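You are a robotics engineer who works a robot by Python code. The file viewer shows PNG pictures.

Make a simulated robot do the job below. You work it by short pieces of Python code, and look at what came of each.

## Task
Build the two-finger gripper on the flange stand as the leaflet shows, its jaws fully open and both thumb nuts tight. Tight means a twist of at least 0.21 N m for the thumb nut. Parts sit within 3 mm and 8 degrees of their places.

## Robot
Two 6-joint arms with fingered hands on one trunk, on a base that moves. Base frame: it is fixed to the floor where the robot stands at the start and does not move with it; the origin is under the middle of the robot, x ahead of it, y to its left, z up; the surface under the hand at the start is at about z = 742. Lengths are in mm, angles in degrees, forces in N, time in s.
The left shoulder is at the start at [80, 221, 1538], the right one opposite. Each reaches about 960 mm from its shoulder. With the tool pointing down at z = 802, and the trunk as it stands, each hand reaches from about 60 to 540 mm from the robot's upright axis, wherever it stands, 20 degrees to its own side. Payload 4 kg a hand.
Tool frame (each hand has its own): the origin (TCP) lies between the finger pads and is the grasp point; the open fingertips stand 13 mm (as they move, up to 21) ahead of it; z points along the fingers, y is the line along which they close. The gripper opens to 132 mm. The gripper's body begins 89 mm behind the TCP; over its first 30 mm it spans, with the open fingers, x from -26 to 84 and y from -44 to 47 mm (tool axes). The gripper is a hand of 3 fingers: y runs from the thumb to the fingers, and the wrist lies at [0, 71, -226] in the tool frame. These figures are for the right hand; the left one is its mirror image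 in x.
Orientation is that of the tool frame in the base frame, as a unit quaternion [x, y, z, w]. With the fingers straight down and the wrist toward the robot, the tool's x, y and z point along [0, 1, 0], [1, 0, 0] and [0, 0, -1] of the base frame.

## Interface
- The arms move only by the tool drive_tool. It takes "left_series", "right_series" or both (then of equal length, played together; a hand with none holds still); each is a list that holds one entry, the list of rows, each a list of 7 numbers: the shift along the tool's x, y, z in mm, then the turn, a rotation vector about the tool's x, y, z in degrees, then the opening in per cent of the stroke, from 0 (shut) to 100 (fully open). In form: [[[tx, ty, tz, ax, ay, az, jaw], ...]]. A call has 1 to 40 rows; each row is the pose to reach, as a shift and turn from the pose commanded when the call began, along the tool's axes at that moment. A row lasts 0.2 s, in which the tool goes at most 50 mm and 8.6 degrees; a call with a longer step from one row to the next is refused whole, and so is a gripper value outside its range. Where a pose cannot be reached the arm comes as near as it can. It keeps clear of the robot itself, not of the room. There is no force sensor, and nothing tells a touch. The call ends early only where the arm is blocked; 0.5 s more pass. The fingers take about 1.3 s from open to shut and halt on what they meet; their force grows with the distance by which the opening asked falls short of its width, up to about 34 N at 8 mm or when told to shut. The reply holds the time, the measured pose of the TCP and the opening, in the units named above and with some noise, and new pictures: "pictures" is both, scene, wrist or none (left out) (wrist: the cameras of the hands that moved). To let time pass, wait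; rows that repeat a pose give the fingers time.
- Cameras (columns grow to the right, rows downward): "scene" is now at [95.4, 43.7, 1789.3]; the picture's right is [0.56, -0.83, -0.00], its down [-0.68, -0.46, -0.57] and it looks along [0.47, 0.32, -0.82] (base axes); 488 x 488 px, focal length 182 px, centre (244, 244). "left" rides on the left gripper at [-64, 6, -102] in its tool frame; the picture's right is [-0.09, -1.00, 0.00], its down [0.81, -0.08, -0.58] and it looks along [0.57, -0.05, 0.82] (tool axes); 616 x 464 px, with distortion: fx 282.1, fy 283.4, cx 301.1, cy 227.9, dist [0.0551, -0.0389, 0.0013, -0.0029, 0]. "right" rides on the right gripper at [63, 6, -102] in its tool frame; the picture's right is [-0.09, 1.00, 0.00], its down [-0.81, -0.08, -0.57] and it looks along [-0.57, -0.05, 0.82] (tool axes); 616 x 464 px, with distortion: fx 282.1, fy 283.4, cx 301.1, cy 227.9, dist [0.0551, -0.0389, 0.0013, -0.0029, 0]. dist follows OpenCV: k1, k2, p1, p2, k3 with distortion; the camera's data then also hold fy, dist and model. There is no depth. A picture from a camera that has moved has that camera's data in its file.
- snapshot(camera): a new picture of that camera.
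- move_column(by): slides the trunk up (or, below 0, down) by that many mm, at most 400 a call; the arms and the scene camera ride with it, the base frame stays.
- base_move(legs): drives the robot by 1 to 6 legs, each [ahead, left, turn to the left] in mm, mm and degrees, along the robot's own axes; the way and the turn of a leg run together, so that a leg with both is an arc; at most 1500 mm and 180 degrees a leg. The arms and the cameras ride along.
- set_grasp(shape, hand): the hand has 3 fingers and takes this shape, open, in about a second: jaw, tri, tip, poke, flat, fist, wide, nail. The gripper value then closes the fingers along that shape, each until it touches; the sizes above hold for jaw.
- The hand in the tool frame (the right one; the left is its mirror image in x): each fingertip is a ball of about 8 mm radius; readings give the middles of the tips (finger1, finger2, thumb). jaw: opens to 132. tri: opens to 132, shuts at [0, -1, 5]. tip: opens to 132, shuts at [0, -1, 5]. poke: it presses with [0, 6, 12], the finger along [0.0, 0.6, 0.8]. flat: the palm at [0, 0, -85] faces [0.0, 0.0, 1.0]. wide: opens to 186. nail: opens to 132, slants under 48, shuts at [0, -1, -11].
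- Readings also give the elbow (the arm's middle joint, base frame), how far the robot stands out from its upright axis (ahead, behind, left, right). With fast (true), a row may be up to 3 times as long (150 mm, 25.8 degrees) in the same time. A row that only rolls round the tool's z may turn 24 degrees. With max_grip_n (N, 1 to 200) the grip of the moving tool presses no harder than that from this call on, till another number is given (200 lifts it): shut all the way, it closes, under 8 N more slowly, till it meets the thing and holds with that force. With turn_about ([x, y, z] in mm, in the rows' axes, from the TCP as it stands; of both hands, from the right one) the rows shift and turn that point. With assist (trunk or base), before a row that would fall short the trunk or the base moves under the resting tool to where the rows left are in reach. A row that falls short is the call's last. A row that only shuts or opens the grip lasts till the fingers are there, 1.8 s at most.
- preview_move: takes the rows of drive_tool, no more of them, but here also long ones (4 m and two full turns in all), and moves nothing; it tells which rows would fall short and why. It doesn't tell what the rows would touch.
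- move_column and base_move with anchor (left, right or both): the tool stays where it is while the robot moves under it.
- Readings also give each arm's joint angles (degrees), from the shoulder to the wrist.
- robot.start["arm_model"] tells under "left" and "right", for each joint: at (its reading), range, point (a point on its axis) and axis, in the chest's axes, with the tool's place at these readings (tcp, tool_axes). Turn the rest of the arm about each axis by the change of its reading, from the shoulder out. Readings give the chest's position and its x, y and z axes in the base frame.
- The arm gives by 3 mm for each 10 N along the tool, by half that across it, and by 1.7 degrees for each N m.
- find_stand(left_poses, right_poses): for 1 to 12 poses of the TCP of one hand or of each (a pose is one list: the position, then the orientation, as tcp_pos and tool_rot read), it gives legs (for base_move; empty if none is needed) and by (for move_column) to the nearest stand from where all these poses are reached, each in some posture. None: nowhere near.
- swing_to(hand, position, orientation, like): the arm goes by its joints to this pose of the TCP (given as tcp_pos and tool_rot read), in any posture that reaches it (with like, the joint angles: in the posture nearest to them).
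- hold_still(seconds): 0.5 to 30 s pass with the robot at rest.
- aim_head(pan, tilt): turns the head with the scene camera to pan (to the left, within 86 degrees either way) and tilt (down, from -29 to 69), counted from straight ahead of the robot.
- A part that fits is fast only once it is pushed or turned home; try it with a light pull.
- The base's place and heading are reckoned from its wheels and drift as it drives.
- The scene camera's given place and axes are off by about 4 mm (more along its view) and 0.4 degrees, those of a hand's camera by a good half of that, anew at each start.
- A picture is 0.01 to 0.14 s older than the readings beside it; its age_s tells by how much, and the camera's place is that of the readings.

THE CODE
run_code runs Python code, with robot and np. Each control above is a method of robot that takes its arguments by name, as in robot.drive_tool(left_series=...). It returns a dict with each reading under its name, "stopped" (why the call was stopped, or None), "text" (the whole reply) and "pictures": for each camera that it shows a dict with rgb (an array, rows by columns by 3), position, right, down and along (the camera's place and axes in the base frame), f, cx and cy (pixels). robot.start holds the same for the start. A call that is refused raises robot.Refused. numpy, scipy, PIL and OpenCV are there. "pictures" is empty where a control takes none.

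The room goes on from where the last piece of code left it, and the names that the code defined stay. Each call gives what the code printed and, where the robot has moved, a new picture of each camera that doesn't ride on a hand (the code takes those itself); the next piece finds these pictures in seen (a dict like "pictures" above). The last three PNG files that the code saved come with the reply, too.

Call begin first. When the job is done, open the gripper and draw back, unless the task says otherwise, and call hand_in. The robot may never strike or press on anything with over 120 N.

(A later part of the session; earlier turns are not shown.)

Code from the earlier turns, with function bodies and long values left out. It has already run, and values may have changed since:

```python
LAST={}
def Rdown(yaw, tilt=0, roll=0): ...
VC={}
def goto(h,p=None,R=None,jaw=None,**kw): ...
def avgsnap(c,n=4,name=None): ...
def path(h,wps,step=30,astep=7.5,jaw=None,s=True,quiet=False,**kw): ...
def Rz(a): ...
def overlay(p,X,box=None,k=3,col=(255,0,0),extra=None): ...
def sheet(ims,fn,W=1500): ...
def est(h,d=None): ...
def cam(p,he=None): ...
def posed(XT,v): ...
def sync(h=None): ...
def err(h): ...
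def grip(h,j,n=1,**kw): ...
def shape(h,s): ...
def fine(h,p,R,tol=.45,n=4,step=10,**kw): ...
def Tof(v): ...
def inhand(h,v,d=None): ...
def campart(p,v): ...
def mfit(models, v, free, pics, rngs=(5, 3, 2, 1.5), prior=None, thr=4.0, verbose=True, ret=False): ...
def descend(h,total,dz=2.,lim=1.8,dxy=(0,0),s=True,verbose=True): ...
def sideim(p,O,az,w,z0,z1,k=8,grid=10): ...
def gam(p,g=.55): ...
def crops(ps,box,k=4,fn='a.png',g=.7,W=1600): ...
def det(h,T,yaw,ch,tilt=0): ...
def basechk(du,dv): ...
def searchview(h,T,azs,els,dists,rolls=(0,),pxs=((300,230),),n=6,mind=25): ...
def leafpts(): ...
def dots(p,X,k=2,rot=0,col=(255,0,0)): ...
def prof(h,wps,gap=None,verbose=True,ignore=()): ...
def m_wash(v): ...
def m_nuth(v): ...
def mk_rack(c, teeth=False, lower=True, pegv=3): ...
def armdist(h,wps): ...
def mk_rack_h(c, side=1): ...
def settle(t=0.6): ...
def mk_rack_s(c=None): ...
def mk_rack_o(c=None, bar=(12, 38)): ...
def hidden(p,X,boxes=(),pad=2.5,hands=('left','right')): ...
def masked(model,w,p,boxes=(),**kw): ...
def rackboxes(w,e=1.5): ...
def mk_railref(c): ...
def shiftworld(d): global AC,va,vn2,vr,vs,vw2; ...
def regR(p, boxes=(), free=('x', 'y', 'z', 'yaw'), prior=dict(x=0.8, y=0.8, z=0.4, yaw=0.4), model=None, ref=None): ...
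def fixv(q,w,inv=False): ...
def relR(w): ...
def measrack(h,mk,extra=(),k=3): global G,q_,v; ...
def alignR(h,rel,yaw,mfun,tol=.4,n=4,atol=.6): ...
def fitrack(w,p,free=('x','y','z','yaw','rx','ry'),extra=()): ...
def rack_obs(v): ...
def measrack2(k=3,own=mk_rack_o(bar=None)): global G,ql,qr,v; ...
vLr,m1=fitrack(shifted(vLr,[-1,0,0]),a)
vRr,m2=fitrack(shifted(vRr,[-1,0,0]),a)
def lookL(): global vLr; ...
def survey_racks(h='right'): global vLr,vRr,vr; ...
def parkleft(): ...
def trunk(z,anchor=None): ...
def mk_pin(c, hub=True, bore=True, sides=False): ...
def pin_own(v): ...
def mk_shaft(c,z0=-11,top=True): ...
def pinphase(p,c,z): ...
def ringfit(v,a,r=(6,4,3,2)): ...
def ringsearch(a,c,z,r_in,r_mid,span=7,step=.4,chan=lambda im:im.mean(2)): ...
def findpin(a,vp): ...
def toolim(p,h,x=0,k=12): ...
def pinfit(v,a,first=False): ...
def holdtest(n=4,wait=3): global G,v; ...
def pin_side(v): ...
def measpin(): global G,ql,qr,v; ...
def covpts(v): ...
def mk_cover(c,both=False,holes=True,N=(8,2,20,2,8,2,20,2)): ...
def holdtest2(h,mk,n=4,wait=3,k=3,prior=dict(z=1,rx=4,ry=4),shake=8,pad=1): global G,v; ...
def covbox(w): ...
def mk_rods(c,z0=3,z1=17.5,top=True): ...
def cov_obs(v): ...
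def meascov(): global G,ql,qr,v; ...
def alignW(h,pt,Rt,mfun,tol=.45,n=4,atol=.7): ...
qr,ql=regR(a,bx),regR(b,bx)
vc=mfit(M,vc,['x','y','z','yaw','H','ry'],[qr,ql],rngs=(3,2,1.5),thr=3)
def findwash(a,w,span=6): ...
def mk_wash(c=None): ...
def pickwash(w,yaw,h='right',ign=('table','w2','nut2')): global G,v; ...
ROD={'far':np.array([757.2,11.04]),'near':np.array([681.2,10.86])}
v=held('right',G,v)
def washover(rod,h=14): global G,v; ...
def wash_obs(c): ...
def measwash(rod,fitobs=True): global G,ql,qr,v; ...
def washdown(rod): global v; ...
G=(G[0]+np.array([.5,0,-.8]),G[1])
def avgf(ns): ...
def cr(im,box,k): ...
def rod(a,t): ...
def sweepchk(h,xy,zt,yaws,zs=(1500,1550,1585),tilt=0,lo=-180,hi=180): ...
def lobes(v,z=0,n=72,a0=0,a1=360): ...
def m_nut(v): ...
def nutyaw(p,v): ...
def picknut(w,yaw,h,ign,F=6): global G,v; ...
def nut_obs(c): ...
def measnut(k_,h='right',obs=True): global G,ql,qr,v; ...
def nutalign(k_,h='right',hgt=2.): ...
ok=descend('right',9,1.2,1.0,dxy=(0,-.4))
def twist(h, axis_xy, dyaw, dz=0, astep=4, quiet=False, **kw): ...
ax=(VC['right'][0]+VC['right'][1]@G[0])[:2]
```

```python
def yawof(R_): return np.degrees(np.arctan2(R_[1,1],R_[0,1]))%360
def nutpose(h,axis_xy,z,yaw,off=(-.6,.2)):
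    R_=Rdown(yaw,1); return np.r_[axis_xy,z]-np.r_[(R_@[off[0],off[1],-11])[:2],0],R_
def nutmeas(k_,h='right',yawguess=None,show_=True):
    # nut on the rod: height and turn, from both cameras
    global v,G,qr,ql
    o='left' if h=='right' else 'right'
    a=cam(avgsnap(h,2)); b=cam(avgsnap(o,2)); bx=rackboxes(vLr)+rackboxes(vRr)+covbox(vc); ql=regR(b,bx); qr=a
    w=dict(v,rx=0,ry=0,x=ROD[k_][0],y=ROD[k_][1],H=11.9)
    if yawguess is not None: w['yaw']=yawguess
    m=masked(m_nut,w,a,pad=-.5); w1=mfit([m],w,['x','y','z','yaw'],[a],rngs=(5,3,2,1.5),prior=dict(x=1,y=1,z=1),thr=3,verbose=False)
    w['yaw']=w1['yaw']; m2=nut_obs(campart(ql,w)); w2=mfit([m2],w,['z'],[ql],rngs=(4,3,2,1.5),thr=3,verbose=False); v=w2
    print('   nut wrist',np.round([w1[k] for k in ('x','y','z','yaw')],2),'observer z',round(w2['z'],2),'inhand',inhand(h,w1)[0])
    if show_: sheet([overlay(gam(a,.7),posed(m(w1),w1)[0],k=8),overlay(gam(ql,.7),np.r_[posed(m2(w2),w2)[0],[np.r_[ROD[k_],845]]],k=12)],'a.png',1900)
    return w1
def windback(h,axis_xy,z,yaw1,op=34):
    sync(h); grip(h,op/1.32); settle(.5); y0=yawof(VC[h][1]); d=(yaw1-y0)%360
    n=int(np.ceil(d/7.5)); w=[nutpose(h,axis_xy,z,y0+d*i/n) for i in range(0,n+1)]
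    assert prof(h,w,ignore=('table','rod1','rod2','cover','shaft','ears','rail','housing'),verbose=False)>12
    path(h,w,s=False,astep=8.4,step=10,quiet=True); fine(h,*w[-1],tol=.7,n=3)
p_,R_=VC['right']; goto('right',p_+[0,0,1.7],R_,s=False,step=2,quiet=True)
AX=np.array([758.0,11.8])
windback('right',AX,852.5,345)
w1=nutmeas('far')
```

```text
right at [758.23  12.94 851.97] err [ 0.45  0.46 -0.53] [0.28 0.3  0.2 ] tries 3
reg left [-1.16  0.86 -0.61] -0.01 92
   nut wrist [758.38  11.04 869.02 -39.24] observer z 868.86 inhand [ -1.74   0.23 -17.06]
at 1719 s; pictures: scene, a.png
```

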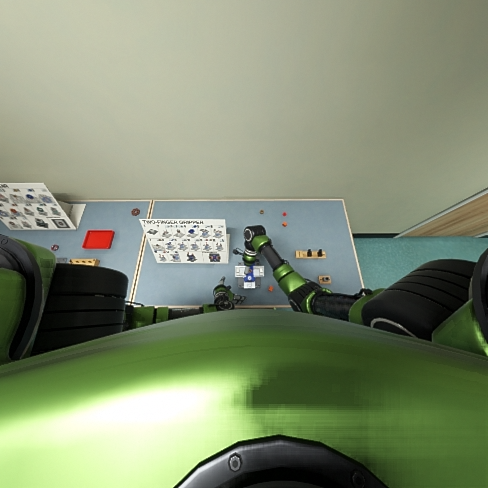

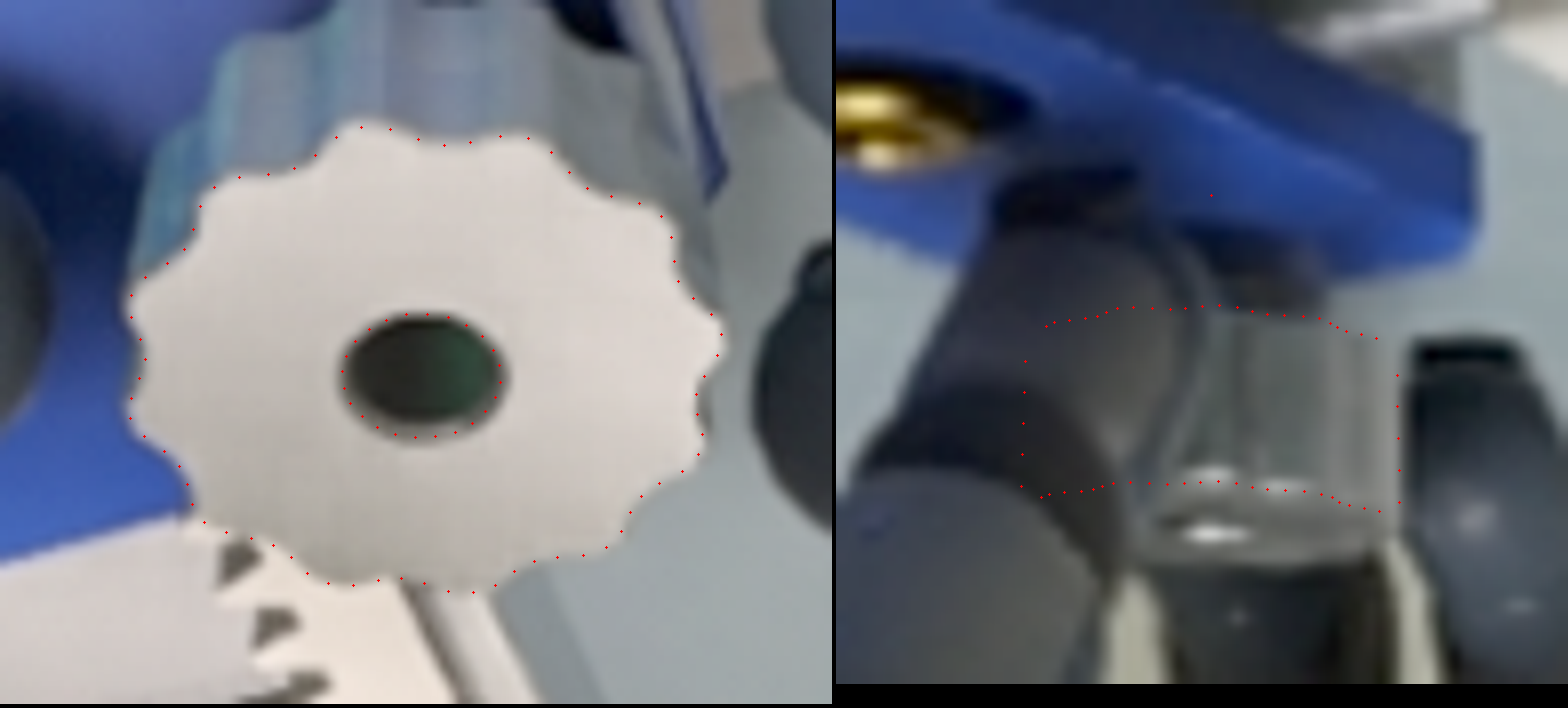

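```python
AX=np.array([758.2,11.5])
def stroke(h,axis_xy,dyaw,dz,F,parts=2,astep=4):
    print('grip',grip(h,0,max_grip_n=F)[0]); settle(.5); e,a=err(h); print('closed err',e,a)
    z=VC[h][0][2]; y0=yawof(VC[h][1])
    for k in range(parts):
        n=int(np.ceil(abs(dyaw)/parts/astep)); w=[nutpose(h,axis_xy,z+dz*(k+i/n)/parts,y0+dyaw*(k+i/n)/parts) for i in range(1,n+1)]
        path(h,w,s=False,astep=8.4,quiet=True); settle(.5); e,a=err(h)
        print('  yaw',round(yawof(est(h)[1]),1),'z',est(h)[0][2].round(2),'err',e,a,'gap',LAST[h+'_finger_gap'],np.round(LAST[h+'_fingertips'],1).tolist())
stroke('right',AX,-100,-.8,8)
w1=nutmeas('far',yawguess=v['yaw']-100)
```

```text
grip 19.6
closed err [-1.12 -0.18 -1.71] [0.06 0.36 0.2 ]
  yaw 295.1 z 851.31 err [ 0.48  0.32 -0.79] [0.02 0.37 0.08] gap 19.4 [[12.1, 17.6, -10.7], [-11.9, 19.7, -10.6], [0.2, -19.3, -12.1]]
  yaw 245.0 z 850.61 err [ 0.24 -0.64 -1.09] [0.02 0.14 0.01] gap 19.0 [[11.8, 15.6, -10.6], [-12.3, 18.1, -10.6], [0.2, -19.3, -12.1]]
reg left [-0.99  1.02 -0.57] 0.21 92
   nut wrist [ 757.73   10.44  868.67 -136.94] observer z 868.2 inhand [ -1.1    0.77 -18.07]
at 1729 s; pictures: scene, a.png
```

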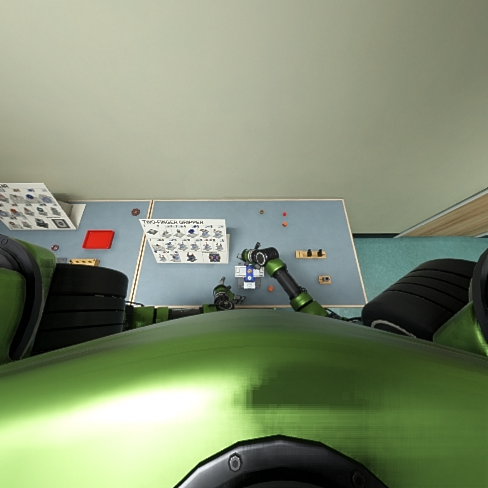

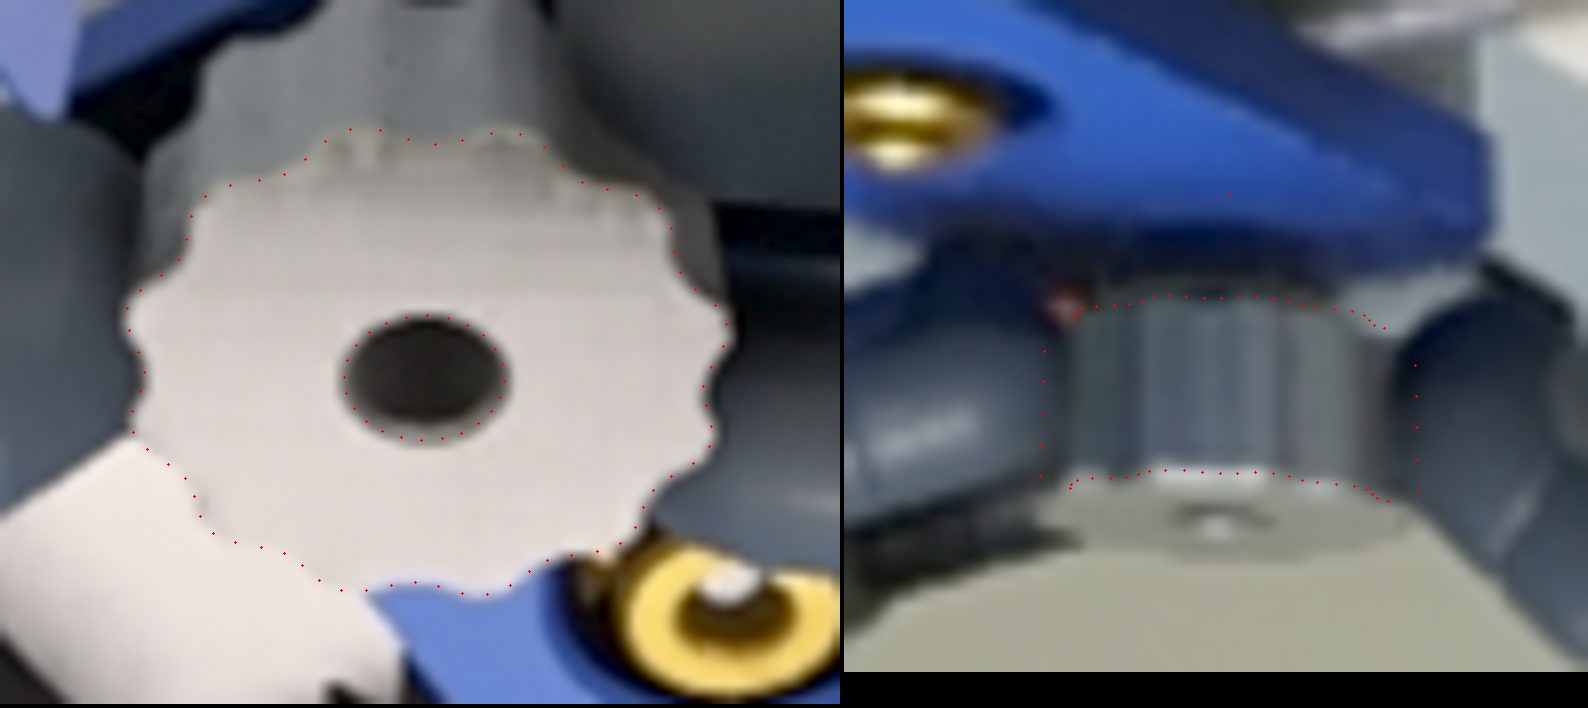

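```python
def stroke(h,axis_xy,dyaw,dz,F,parts=2,astep=4,sink=1.2):
    g=grip(h,0,max_grip_n=F)[0]; p_,R_=VC[h]; goto(h,p_-[0,0,sink],R_,s=False,quiet=True); settle(.5); e,a=err(h); print('closed',g,'err',e,a)
    z=VC[h][0][2]; y0=yawof(VC[h][1]); tq=[]
    for k in range(parts):
        n=int(np.ceil(abs(dyaw)/parts/astep)); w=[nutpose(h,axis_xy,z+dz*(k+i/n)/parts,y0+dyaw*(k+i/n)/parts) for i in range(1,n+1)]
        path(h,w,s=False,astep=8.4,quiet=True); settle(.5); e,a=err(h); tq.append(a[2])
        print('  yaw',round(yawof(est(h)[1]),1),'z',est(h)[0][2].round(2),'err',e,a,'gap',LAST[h+'_finger_gap'],np.round(LAST[h+'_fingertips'],1)[:,:2].tolist())
        if a[2]>.6: break
    return tq
for it in range(4):
    windback('right',AX,max(850.3,v['z']-16.5),345); y_=v['yaw']
    tq=stroke('right',AX,-100,-.5,8)
    w1=nutmeas('far',yawguess=y_-100); print('TURNED',round(v['yaw']-y_,1))
    if max(tq)>.35 or v['yaw']-y_>-92: break
```

```text
right at [756.38  11.71 851.67] err [-1.6  -0.47 -0.03] [ 0.2  -0.32  0.2 ] tries 3
closed 20.1 err [-1.62 -1.27  0.22] [-0.29 -0.28  0.21]
  yaw 295.4 z 850.85 err [-0.94 -0.42  0.6 ] [-0.15 -0.35  0.36] gap 19.5 [[11.7, 16.8], [-12.3, 17.8], [0.6, -18.8]]
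  yaw 245.3 z 850.72 err [-0.39 -0.25  0.72] [-0.06  0.02  0.26] gap 19.1 [[11.7, 16.8], [-12.3, 17.8], [-0.1, -18.9]]
reg left [-1.27  1.05 -0.73] 0.26 92
   nut wrist [ 757.75   10.5   868.44 -236.99] observer z 867.73 inhand [ -0.34   0.81 -17.73]
TURNED -100.0
at 1747 s; pictures: scene, a.png
```

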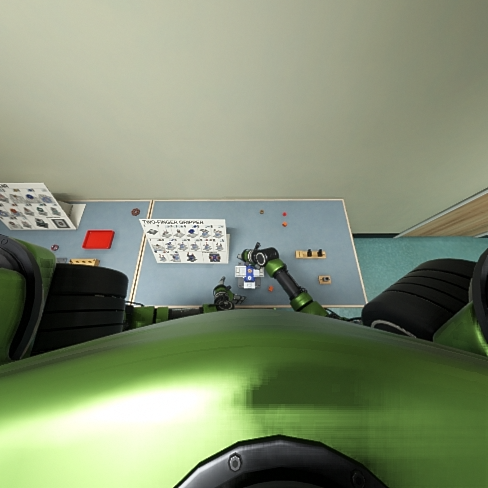

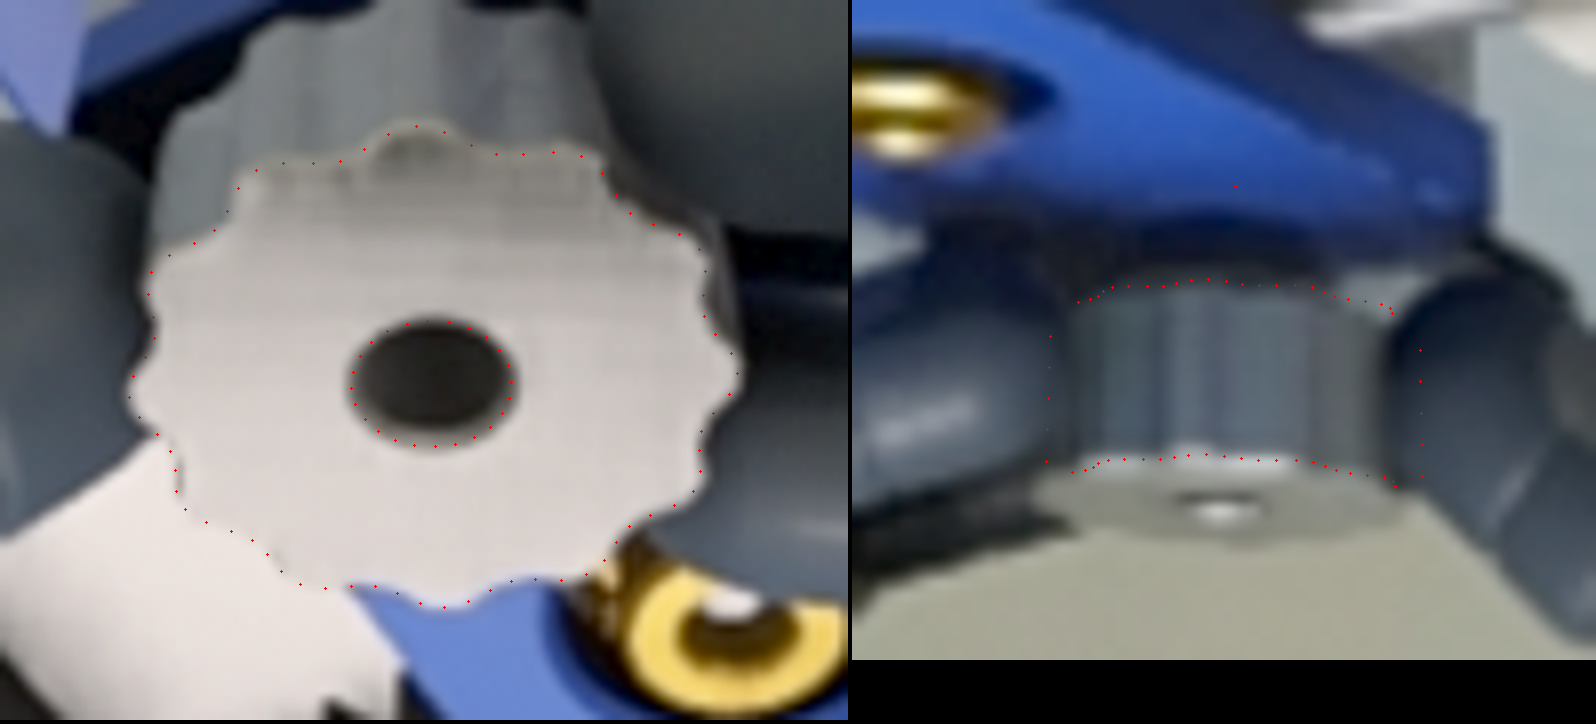

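```python
AX=np.array([758.0,11.2])
def screw(k_,h,AX,n,y1=345,d=-100,F=8):
    for it in range(n):
        windback(h,AX,max(850.3,v['z']-16.5),y1); y_=v['yaw']
        tq=stroke(h,AX,d,-.4,F,sink=1.)
        dd=(yawof(est(h)[1])-y1+180)%360-180
        w1=nutmeas(k_,h,yawguess=y_+dd); print('TURNED',round(v['yaw']-y_,1),'of',round(dd,1))
        if max(tq)>.6 or abs(v['yaw']-y_-dd)>6: return True
    return False
print(screw('far','right',AX,6))
```

```text
right at [758.36  12.45 851.45] err [0.58 0.57 0.22] [-0.01 -0.26 -0.08] tries 3
closed 20.8 err [0.1  0.57 0.76] [-0.  -0.2  0. ]
  yaw 295.1 z 850.48 err [0.23 1.07 0.45] [-0.    0.14  0.14] gap 19.7 [[12.7, 16.5], [-11.8, 17.2], [-0.4, -18.3]]
  yaw 245.2 z 851.0 err [1.01 0.13 1.17] [-0.03  0.09  0.18] gap 19.1 [[12.7, 16.5], [-11.8, 17.2], [-0.4, -18.3]]
reg left [-1.08  0.75 -0.54] 0.11 92
   nut wrist [ 758.01   11.61  868.7  -335.33] observer z 867.42 inhand [ -1.65   0.26 -17.71]
TURNED -98.3 of -99.8
right at [757.62  11.11 850.4 ] err [-0.16 -0.77 -0.52] [ 0.08 -0.14 -0.05] tries 3
closed 20.3 err [-0.54 -0.12  0.52] [ 0.04 -0.23 -0.07]
  yaw 295.0 z 849.5 err [-0.86 -0.72 -0.23] [-0.11  0.31 -0.02] gap 19.9 [[12.0, 16.7], [-11.9, 16.6], [0.1, -19.7]]
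  yaw 244.9 z 849.81 err [-0.24 -0.22  0.28] [ 0.22  0.18 -0.05] gap 19.8 [[12.0, 16.7], [-11.9, 16.6], [0.1, -19.7]]
reg left [-1.38  0.97 -0.74] 0.39 92
   nut wrist [ 757.7    10.51  867.8  -431.23] observer z 867.17 inhand [ -0.54   0.49 -18.  ]
TURNED -95.9 of -100.1
right at [758.27  11.74 850.58] err [ 0.49 -0.14 -0.08] [-0.11 -0.09 -0.17] tries 3
closed 21.7 err [ 0.54 -0.05  0.27] [-0.13 -0.07 -0.22]
  yaw 294.9 z 850.2 err [ 0.96 -0.43  0.74] [-0.14 -0.15 -0.08] gap 20.8 [[12.4, 14.5], [-12.4, 17.6], [-0.2, -19.9]]
  yaw 244.8 z 849.75 err [ 0.44 -1.63  0.49] [ 0.03 -0.05 -0.21] gap 20.7 [[12.4, 14.5], [-12.4, 17.6], [-0.2, -19.9]]
reg left [-1.35  0.87 -0.72] 0.29 92
   nut wrist [ 757.49   10.51  867.89 -528.48] observer z 866.84 inhand [ -1.85  -0.38 -18.13]
TURNED -97.3 of -100.2
right at [758.13  11.52 850.76] err [ 0.35 -0.36  0.43] [0.08 0.   0.12] tries 1
closed 20.9 err [-0.07 -0.76  0.64] [0.06 0.03 0.07]
  yaw 294.8 z 850.25 err [ 0.19 -2.    1.12] [-0.2   0.05 -0.22] gap 20.4 [[11.5, 15.1], [-11.8, 16.1], [0.5, -20.8]]
  yaw 245.1 z 849.35 err [-0.67 -1.15  0.42] [ 0.06 -0.07  0.07] gap 20.7 [[11.5, 14.6], [-12.8, 16.0], [0.5, -20.8]]
reg left [-1.19  0.76 -0.58] 0.12 92
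   nut wrist [ 757.57   11.48  867.22 -629.42] observer z 866.69 inhand [ -0.97  -1.34 -17.84]
TURNED -100.9 of -99.9
right at [757.08  11.86 850.  ] err [-0.69 -0.02 -0.3 ] [-0.13  0.28 -0.25] tries 3
closed 20.2 err [-1.51 -0.37  0.07] [-0.15  0.28 -0.29]
  yaw 294.8 z 849.54 err [-0.69  0.3   0.44] [-0.08  0.47 -0.23] gap 20.2 [[11.8, 17.7], [-11.5, 18.0], [-0.2, -17.2]]
  yaw 245.0 z 849.25 err [0.51 0.17 0.35] [-0.19  0.04 -0.03] gap 20.6 [[11.8, 17.7], [-11.5, 18.0], [0.1, -18.5]]
reg left [-1.33  1.   -0.77] 0.45 92
   nut wrist [ 758.06   11.02  867.37 -725.6 ] observer z 866.3 inhand [ -0.85   0.64 -18.14]
TURNED -96.2 of -100.0
right at [757.93  11.59 850.1 ] err [ 0.16 -0.29 -0.2 ] [ 0.2  -0.31 -0.29] tries 3
closed 20.5 err [-0.25 -0.02  0.2 ] [ 0.17 -0.38 -0.36]
  yaw 295.1 z 849.11 err [-0.21  0.58  0.01] [0.17 0.16 0.13] gap 20.1 [[11.8, 17.0], [-11.5, 18.9], [-0.3, -17.5]]
  yaw 244.8 z 848.53 err [ 0.09 -0.19 -0.37] [ 0.18  0.12 -0.15] gap 20.8 [[11.2, 17.7], [-12.1, 18.1], [0.5, -19.1]]
reg left [-1.39  0.9  -0.75] 0.28 92
   nut wrist [ 757.33   10.67  866.91 -822.76] observer z 866.16 inhand [ -1.21   0.67 -18.4 ]
TURNED -97.2 of -100.2
False
at 1856 s; pictures: scene, a.png
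```

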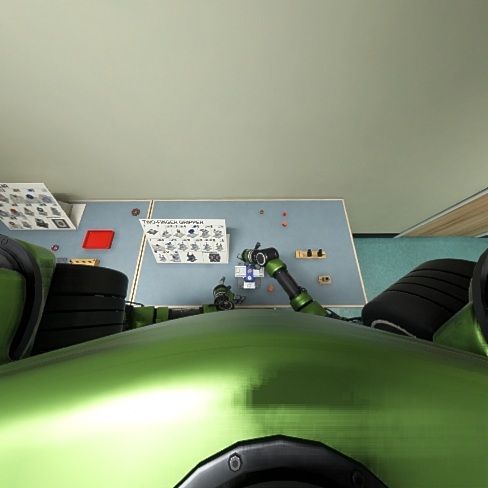

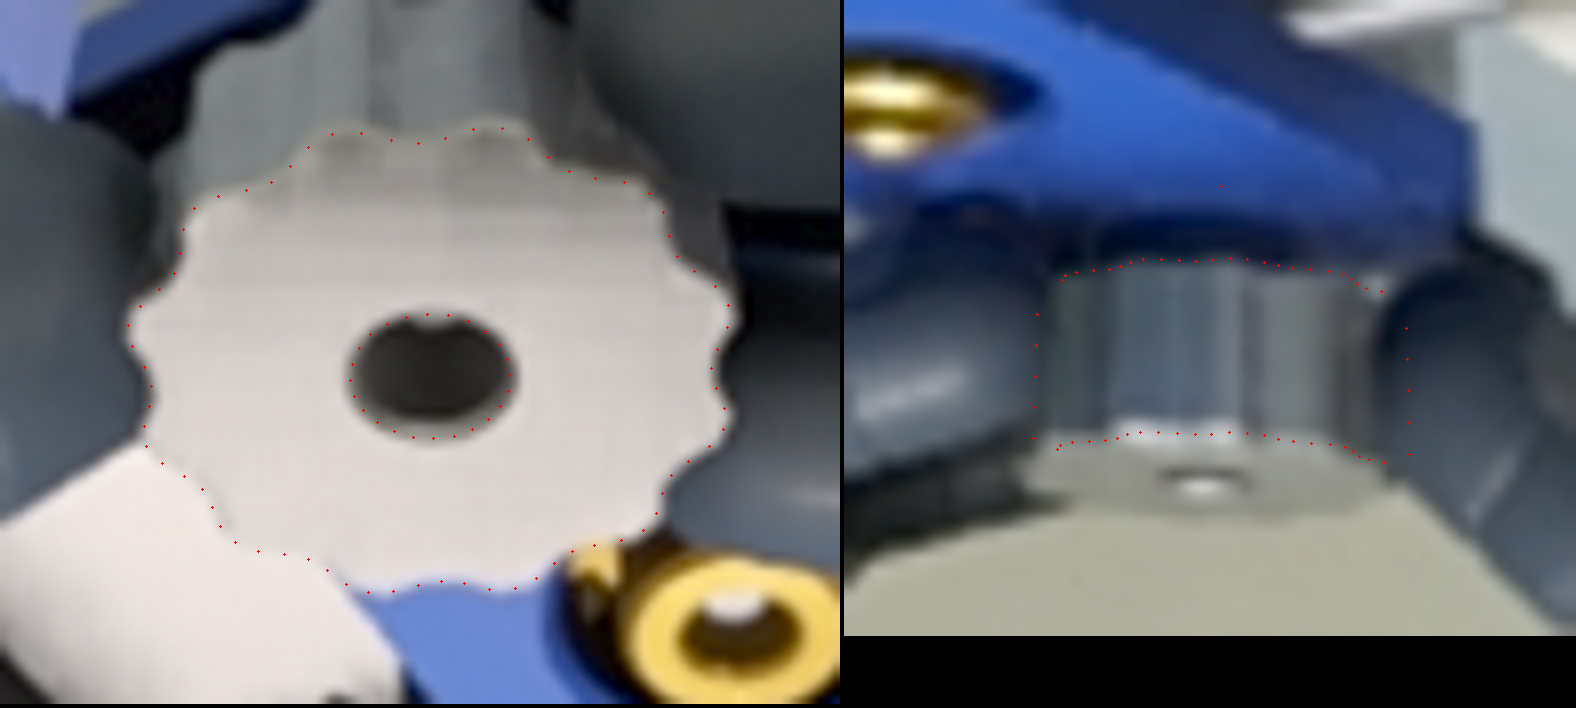

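```python
import io,contextlib
def screwq(k_,h,AX,n,y1=345,d=-100,F=8):
    for it in range(n):
        buf=io.StringIO()
        try:
            with contextlib.redirect_stdout(buf):
                windback(h,AX,max(850.3,v['z']-16.5),y1); y_=v['yaw']
                tq=stroke(h,AX,d,-.3,F,sink=.9,parts=3)
                dd=(yawof(est(h)[1])-y1+180)%360-180
                w1=nutmeas(k_,h,yawguess=y_+dd)
        except Exception: print(buf.getvalue()); raise
        print('turned',round(v['yaw']-y_,1),'of',round(dd,1),'z obs',round(v['z'],2),'wrist',round(w1['z'],2),'tq',np.round(tq,2),'err',err(h)[0],np.round(LAST[h+'_fingertips'],1)[:,:2].tolist())
        if max(tq)>.6 or abs(v['yaw']-y_-dd)>6.5: print(buf.getvalue()); return True
    return False
print(screwq('far','right',AX,8))
```

```text
turned -93.8 of -99.9 z obs 866.02 wrist 866.59 tq [0.16 0.24 0.08] err [ 0.73  0.02 -0.03] [[12.4, 13.9], [-11.1, 15.5], [-0.2, -16.9]]
turned -97.0 of -99.7 z obs 865.74 wrist 866.58 tq [0.09 0.05 0.34] err [ 0.29 -0.6   0.64] [[11.8, 15.7], [-12.1, 17.4], [0.1, -20.7]]
turned -97.9 of -100.0 z obs 865.48 wrist 866.13 tq [ 0.09 -0.06 -0.04] err [-0.36 -0.91  0.16] [[11.7, 16.5], [-12.0, 17.3], [-0.4, -20.9]]
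turned -96.5 of -99.8 z obs 865.18 wrist 866.06 tq [0.54 0.05 0.23] err [1.14 0.3  1.38] [[12.2, 16.5], [-11.6, 18.1], [0.5, -18.9]]
turned -97.7 of -100.1 z obs 864.73 wrist 865.44 tq [-0.05 -0.04 -0.15] err [ 1.2  -0.49  0.62] [[12.0, 16.3], [-11.9, 17.4], [0.0, -19.1]]
turned -89.6 of -100.0 z obs 864.81 wrist 865.3 tq [ 0.14 -0.19 -0.01] err [-0.49 -0.13  0.45] [[12.3, 12.4], [-11.8, 13.1], [0.1, -16.0]]
right at [757.93  11.95 850.23] err [ 0.15  0.06 -0.07] [ 0.15 -0.3  -0.04] tries 3
closed 19.9 err [-0.55 -0.38 -0.21] [ 0.05 -0.29  0.01]
  yaw 311.8 z 849.4 err [0.14 0.15 0.1 ] [-0.   -0.29  0.14] gap 20.1 [[11.7, 15.7], [-11.8, 18.1], [-0.5, -19.5]]
  yaw 278.1 z 849.75 err [ 0.45 -0.43  0.55] [-0.03 -0.28 -0.19] gap 16.3 [[12.3, 13.5], [-12.9, 15.7], [0.3, -17.9]]
  yaw 245.0 z 849.55 err [-0.49 -0.13  0.45] [ 0.14 -0.17 -0.01] gap 14.2 [[12.3, 12.4], [-11.8, 13.1], [0.1, -16.0]]
reg left [-1.18  1.08 -0.66] 0.35 92
   nut wrist [  757.2     10.63   865.3  -1395.21] observer z 864.81 inhand [ -0.67   0.59 -15.76]

True
at 1969 s; pictures: scene, a.png
```

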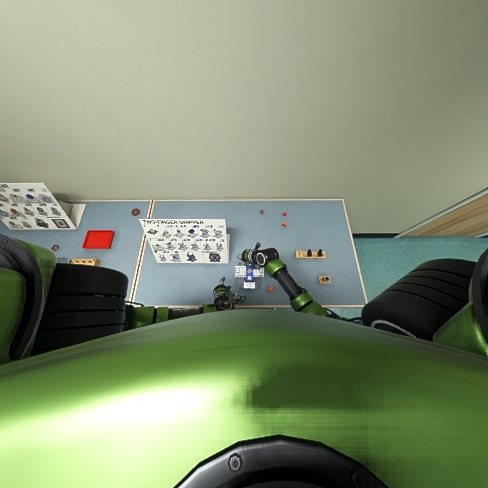

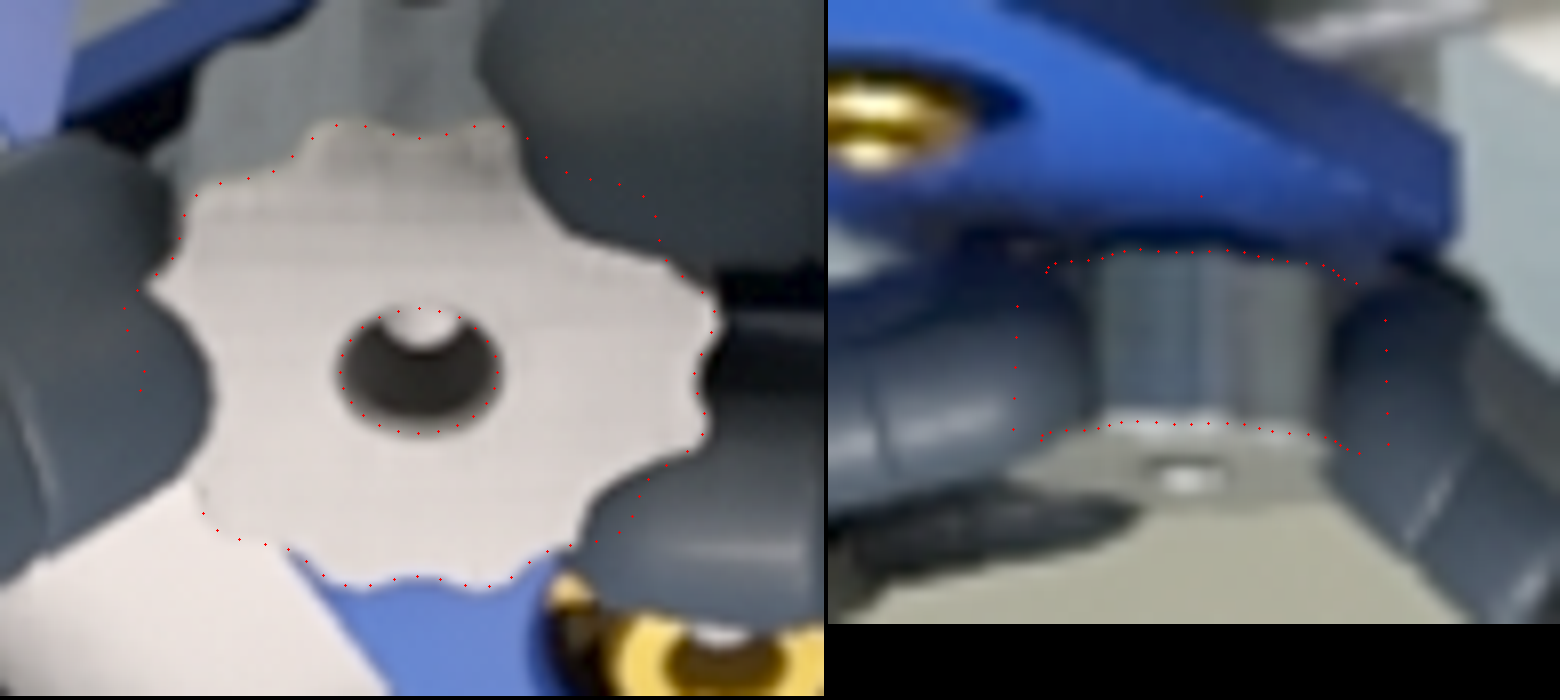

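```python
sync('right'); grip('right',34/1.32); settle(.5); w1=nutmeas('far')
p_,R_=VC['right']; path('right',[(p_+[0,0,20],R_),(p_+[0,0,60],R_)],s=False,step=8,quiet=True)
print(armdist('right',[VC['right']]))
b=cam(avgsnap('left',4)); ql=regR(b,rackboxes(vLr)+rackboxes(vRr)+covbox(vc))
az=np.degrees(np.arctan2(*(np.r_[ROD['far'],0]-ql['position'])[1::-1])); print(az,ql['position'])
sheet([sideim(gam(ql,.6),ROD['far'],az,25,838,872,k=18,grid=5),sideim(gam(ql,.6),ROD['near'],az,25,838,872,k=18,grid=5)],'b.png',1900)
```

```text
reg left [-1.22  0.92 -0.67] 0.31 92
   nut wrist [  757.59    10.53   864.96 -1395.71] observer z 864.67 inhand [ -0.78   0.14 -15.93]
118.24917226942316
reg left [-1.18  0.96 -0.65] 0.31 92
-35.66723419088303 [549.93 160.29 922.23]
at 1974 s; pictures: scene, a.png, b.png
```

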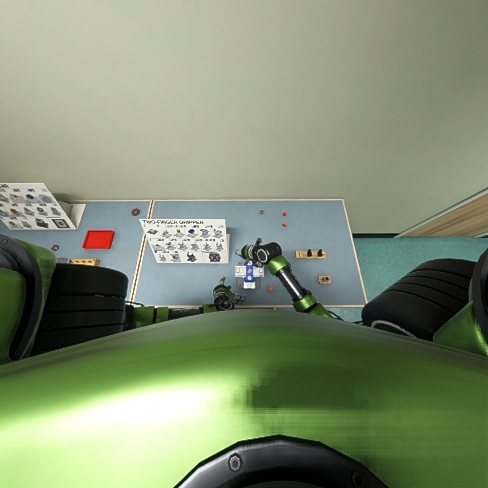

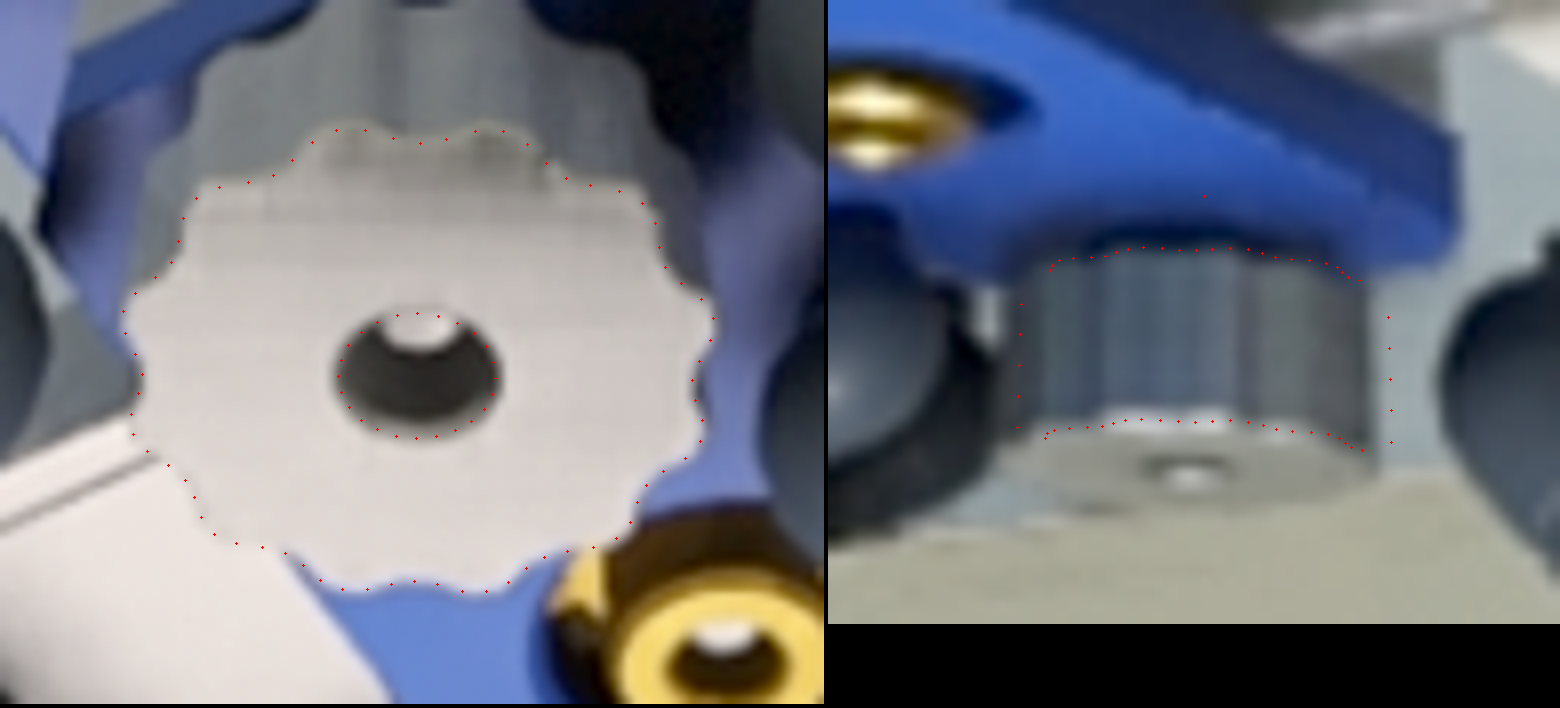

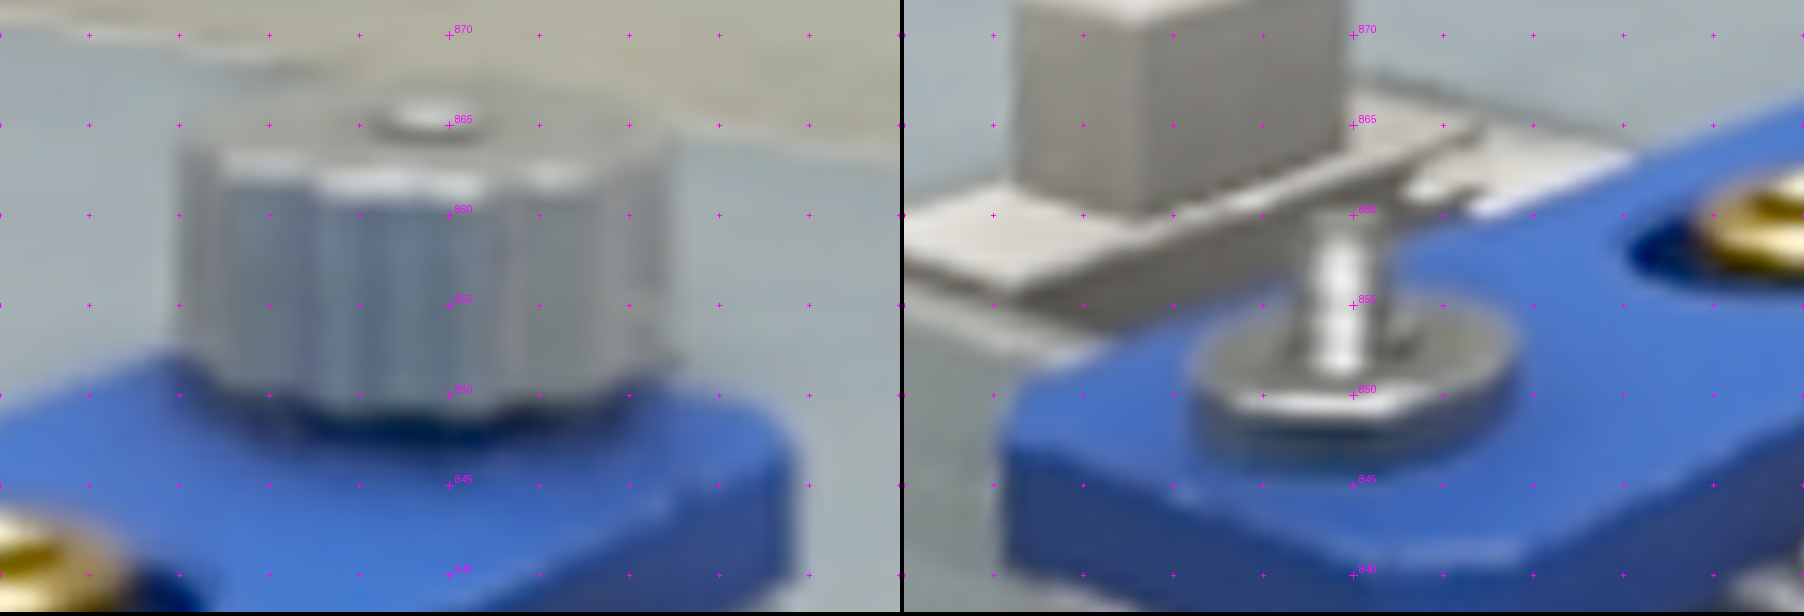

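```python
def jpose(axis_xy,z,yaw,off=(-.5,.6)):
    R_=Rdown(yaw,0); return np.r_[axis_xy,z]-np.r_[(R_@[off[0],off[1],0])[:2],0],R_
def yawerr(h,n=4):
    o=[]
    for i in range(n): settle(.5); o.append(np.r_[err(h)])
    return np.mean(o,0)
def nutw(h,w,n=1):
    a=cam(avgsnap(h,n)); m=masked(m_nut,w,a,pad=-.5); return mfit([m],w,['x','y','z','yaw'],[a],rngs=(4,3,2,1.5),prior=dict(x=1,y=1,z=.5),thr=3,verbose=False),a,m
shape('right','jaw'); print(grip('right',38/1.32,max_grip_n=15))
sync('right'); y0=yawof(VC['right'][1]); w=[jpose(AX,905,y) for y in np.linspace(y0,325,12)]+[jpose(AX,875,325)]
print(prof('right',w+[jpose(AX,864,325)],ignore=('table','rod1','rod2','cover','shaft','ears','rail','housing')),armdist('right',w))
path('right',w,astep=8.4,step=10,quiet=True); fine('right',*jpose(AX,864.8,325),tol=.7,n=3,step=3)
wn,a,m=nutw('right',dict(v,z=864.8),3); print(wn,inhand('right',wn)[0]); print(LAST['right_fingertips'])
sheet([overlay(gam(a,.7),posed(m(wn),wn)[0],k=4,box=(200,140,420,330))]+crops([cam(avgsnap('left',2))],(260,240,400,350),k=6,fn=None),'a.png',1900)
```

```text
(38.4, array([[ 12.6,  26.1,   5.8],
       [-12. ,  27.3,   4.7],
       [  0.7, -28.6,   4.2]]))
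margin 9.3 leaflet 85 obst 26 j6 55 q [ -28.   -1.    0.   82.   35. -100.   63.]
37.06263046538919 87.9567596145921
right at [757.37  11.54 864.55] err [-0.43 -0.41 -0.25] [-0.02  0.1  -0.04] tries 2
{'x': 757.0488352169051, 'y': 9.754538330424433, 'z': 865.0275696193424, 'yaw': -1395.7343360339357, 'rx': 0, 'ry': 0, 'hr': 3.633952536854045, 'r': 13.256753321477019, 'a': 0.5528709480498571, 'H': 11.9} [-1.65  0.77 -0.48]
[[12.6, 26.1, 5.8], [-12.0, 27.3, 4.7], [0.7, -28.6, 4.2]]
at 1983 s; pictures: scene, a.png
```

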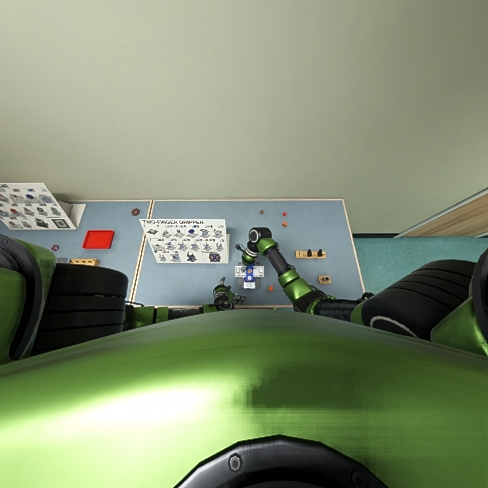

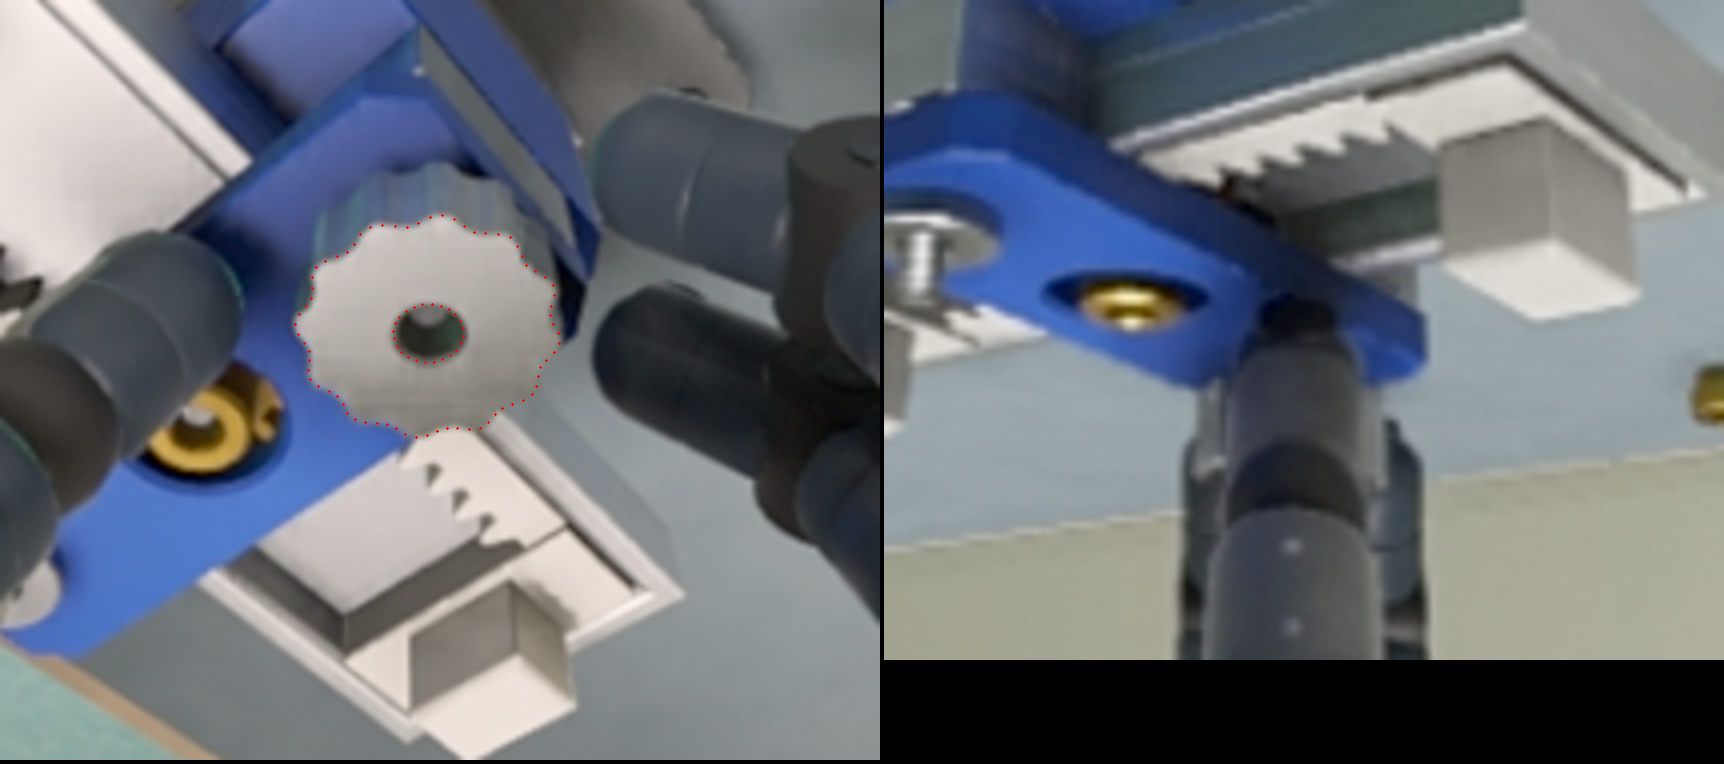

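```python
AX=np.array([757.7,10.9])
def tighten(h,AX,F,n,d=-8,maxlag=14,z=None):
    global wn
    e0=yawerr(h,2); g=grip(h,0,max_grip_n=F); settle(.6); e1=yawerr(h,2); print('open',e0.round(2),'shut',e1.round(2),g[0],g[1].tolist())
    wn,a,m=nutw(h,wn); n0=wn['yaw']; y0=yawof(VC[h][1]); z=z or VC[h][0][2]; last=d
    for i in range(1,n+1):
        path(h,[jpose(AX,z,y0+d*(i-.5)),jpose(AX,z,y0+d*i)],s=False,quiet=True); e=yawerr(h,2); yp=wn['yaw']
        wn,a,m=nutw(h,dict(wn,yaw=yp+d/2)); last=wn['yaw']-yp
        print('hand',d*i,'nut',round(wn['yaw']-n0,1),'z',round(wn['z'],1),'err',e.round(2),np.round(LAST[h+'_fingertips'],1).tolist())
        if wn['yaw']-n0-d*i>maxlag or e[5]-e1[5]>.9: break
    overlay(gam(a,.7),posed(m(wn),wn)[0],k=4,box=(200,140,420,330)).save('a.png')
tighten('right',AX,15,10)
```

```text
open [-0.43 -0.41 -0.25 -0.02  0.1  -0.04] shut [-0.4   0.64 -0.46 -0.12 -0.06 -0.02] 20.4 [[11.9, 13.7, 5.3], [-12.1, 19.9, 4.8], [0.1, -18.7, 4.0]]
hand -8 nut -4.0 z 865.2 err [-0.61  0.35 -0.83  0.12  0.18 -0.04] [[12.4, 11.0, 4.1], [-11.6, 15.3, 4.0], [1.0, -13.9, 3.5]]
hand -16 nut -10.2 z 865.2 err [-0.08  1.02 -0.13 -0.14 -0.1   0.06] [[12.4, 11.0, 4.1], [-12.6, 16.0, 4.2], [0.3, -13.7, 1.2]]
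hand -24 nut -19.1 z 865.2 err [ 0.28  0.91  0.19  0.26 -0.07  0.04] [[12.4, 11.0, 4.1], [-12.6, 16.0, 4.2], [0.5, -14.1, 3.1]]
hand -32 nut -25.9 z 865.4 err [-0.22  0.69 -0.1   0.21  0.1   0.21] [[12.4, 11.0, 4.1], [-12.0, 14.5, 3.9], [0.5, -14.1, 3.1]]
hand -40 nut -35.1 z 865.3 err [-0.04  1.19  0.32  0.22  0.02  0.02] [[12.4, 11.0, 4.1], [-11.9, 15.1, 4.8], [0.5, -14.1, 3.1]]
hand -48 nut -41.9 z 865.0 err [ 0.78  0.58  0.57  0.13 -0.07  0.17] [[12.4, 11.0, 4.1], [-11.9, 15.4, 4.9], [0.5, -14.1, 3.1]]
hand -56 nut -49.8 z 864.9 err [ 0.4   0.37  0.5   0.06 -0.    0.1 ] [[12.4, 11.0, 4.1], [-11.4, 15.2, 4.6], [0.5, -14.1, 3.1]]
hand -64 nut -57.5 z 865.0 err [ 1.4   0.68  0.21 -0.02 -0.16  0.04] [[12.4, 11.0, 4.1], [-11.1, 16.3, 5.1], [0.5, -14.1, 3.1]]
hand -72 nut -64.9 z 865.2 err [ 1.91  0.66  0.58  0.41 -0.13  0.03] [[12.4, 11.0, 4.1], [-11.1, 16.3, 5.1], [0.5, -14.1, 3.1]]
hand -80 nut -73.3 z 865.4 err [ 1.02  0.06  0.39  0.24 -0.23 -0.21] [[12.4, 11.0, 4.1], [-12.3, 15.9, 4.1], [0.5, -14.1, 3.1]]
at 2021 s; pictures: scene, a.png
```

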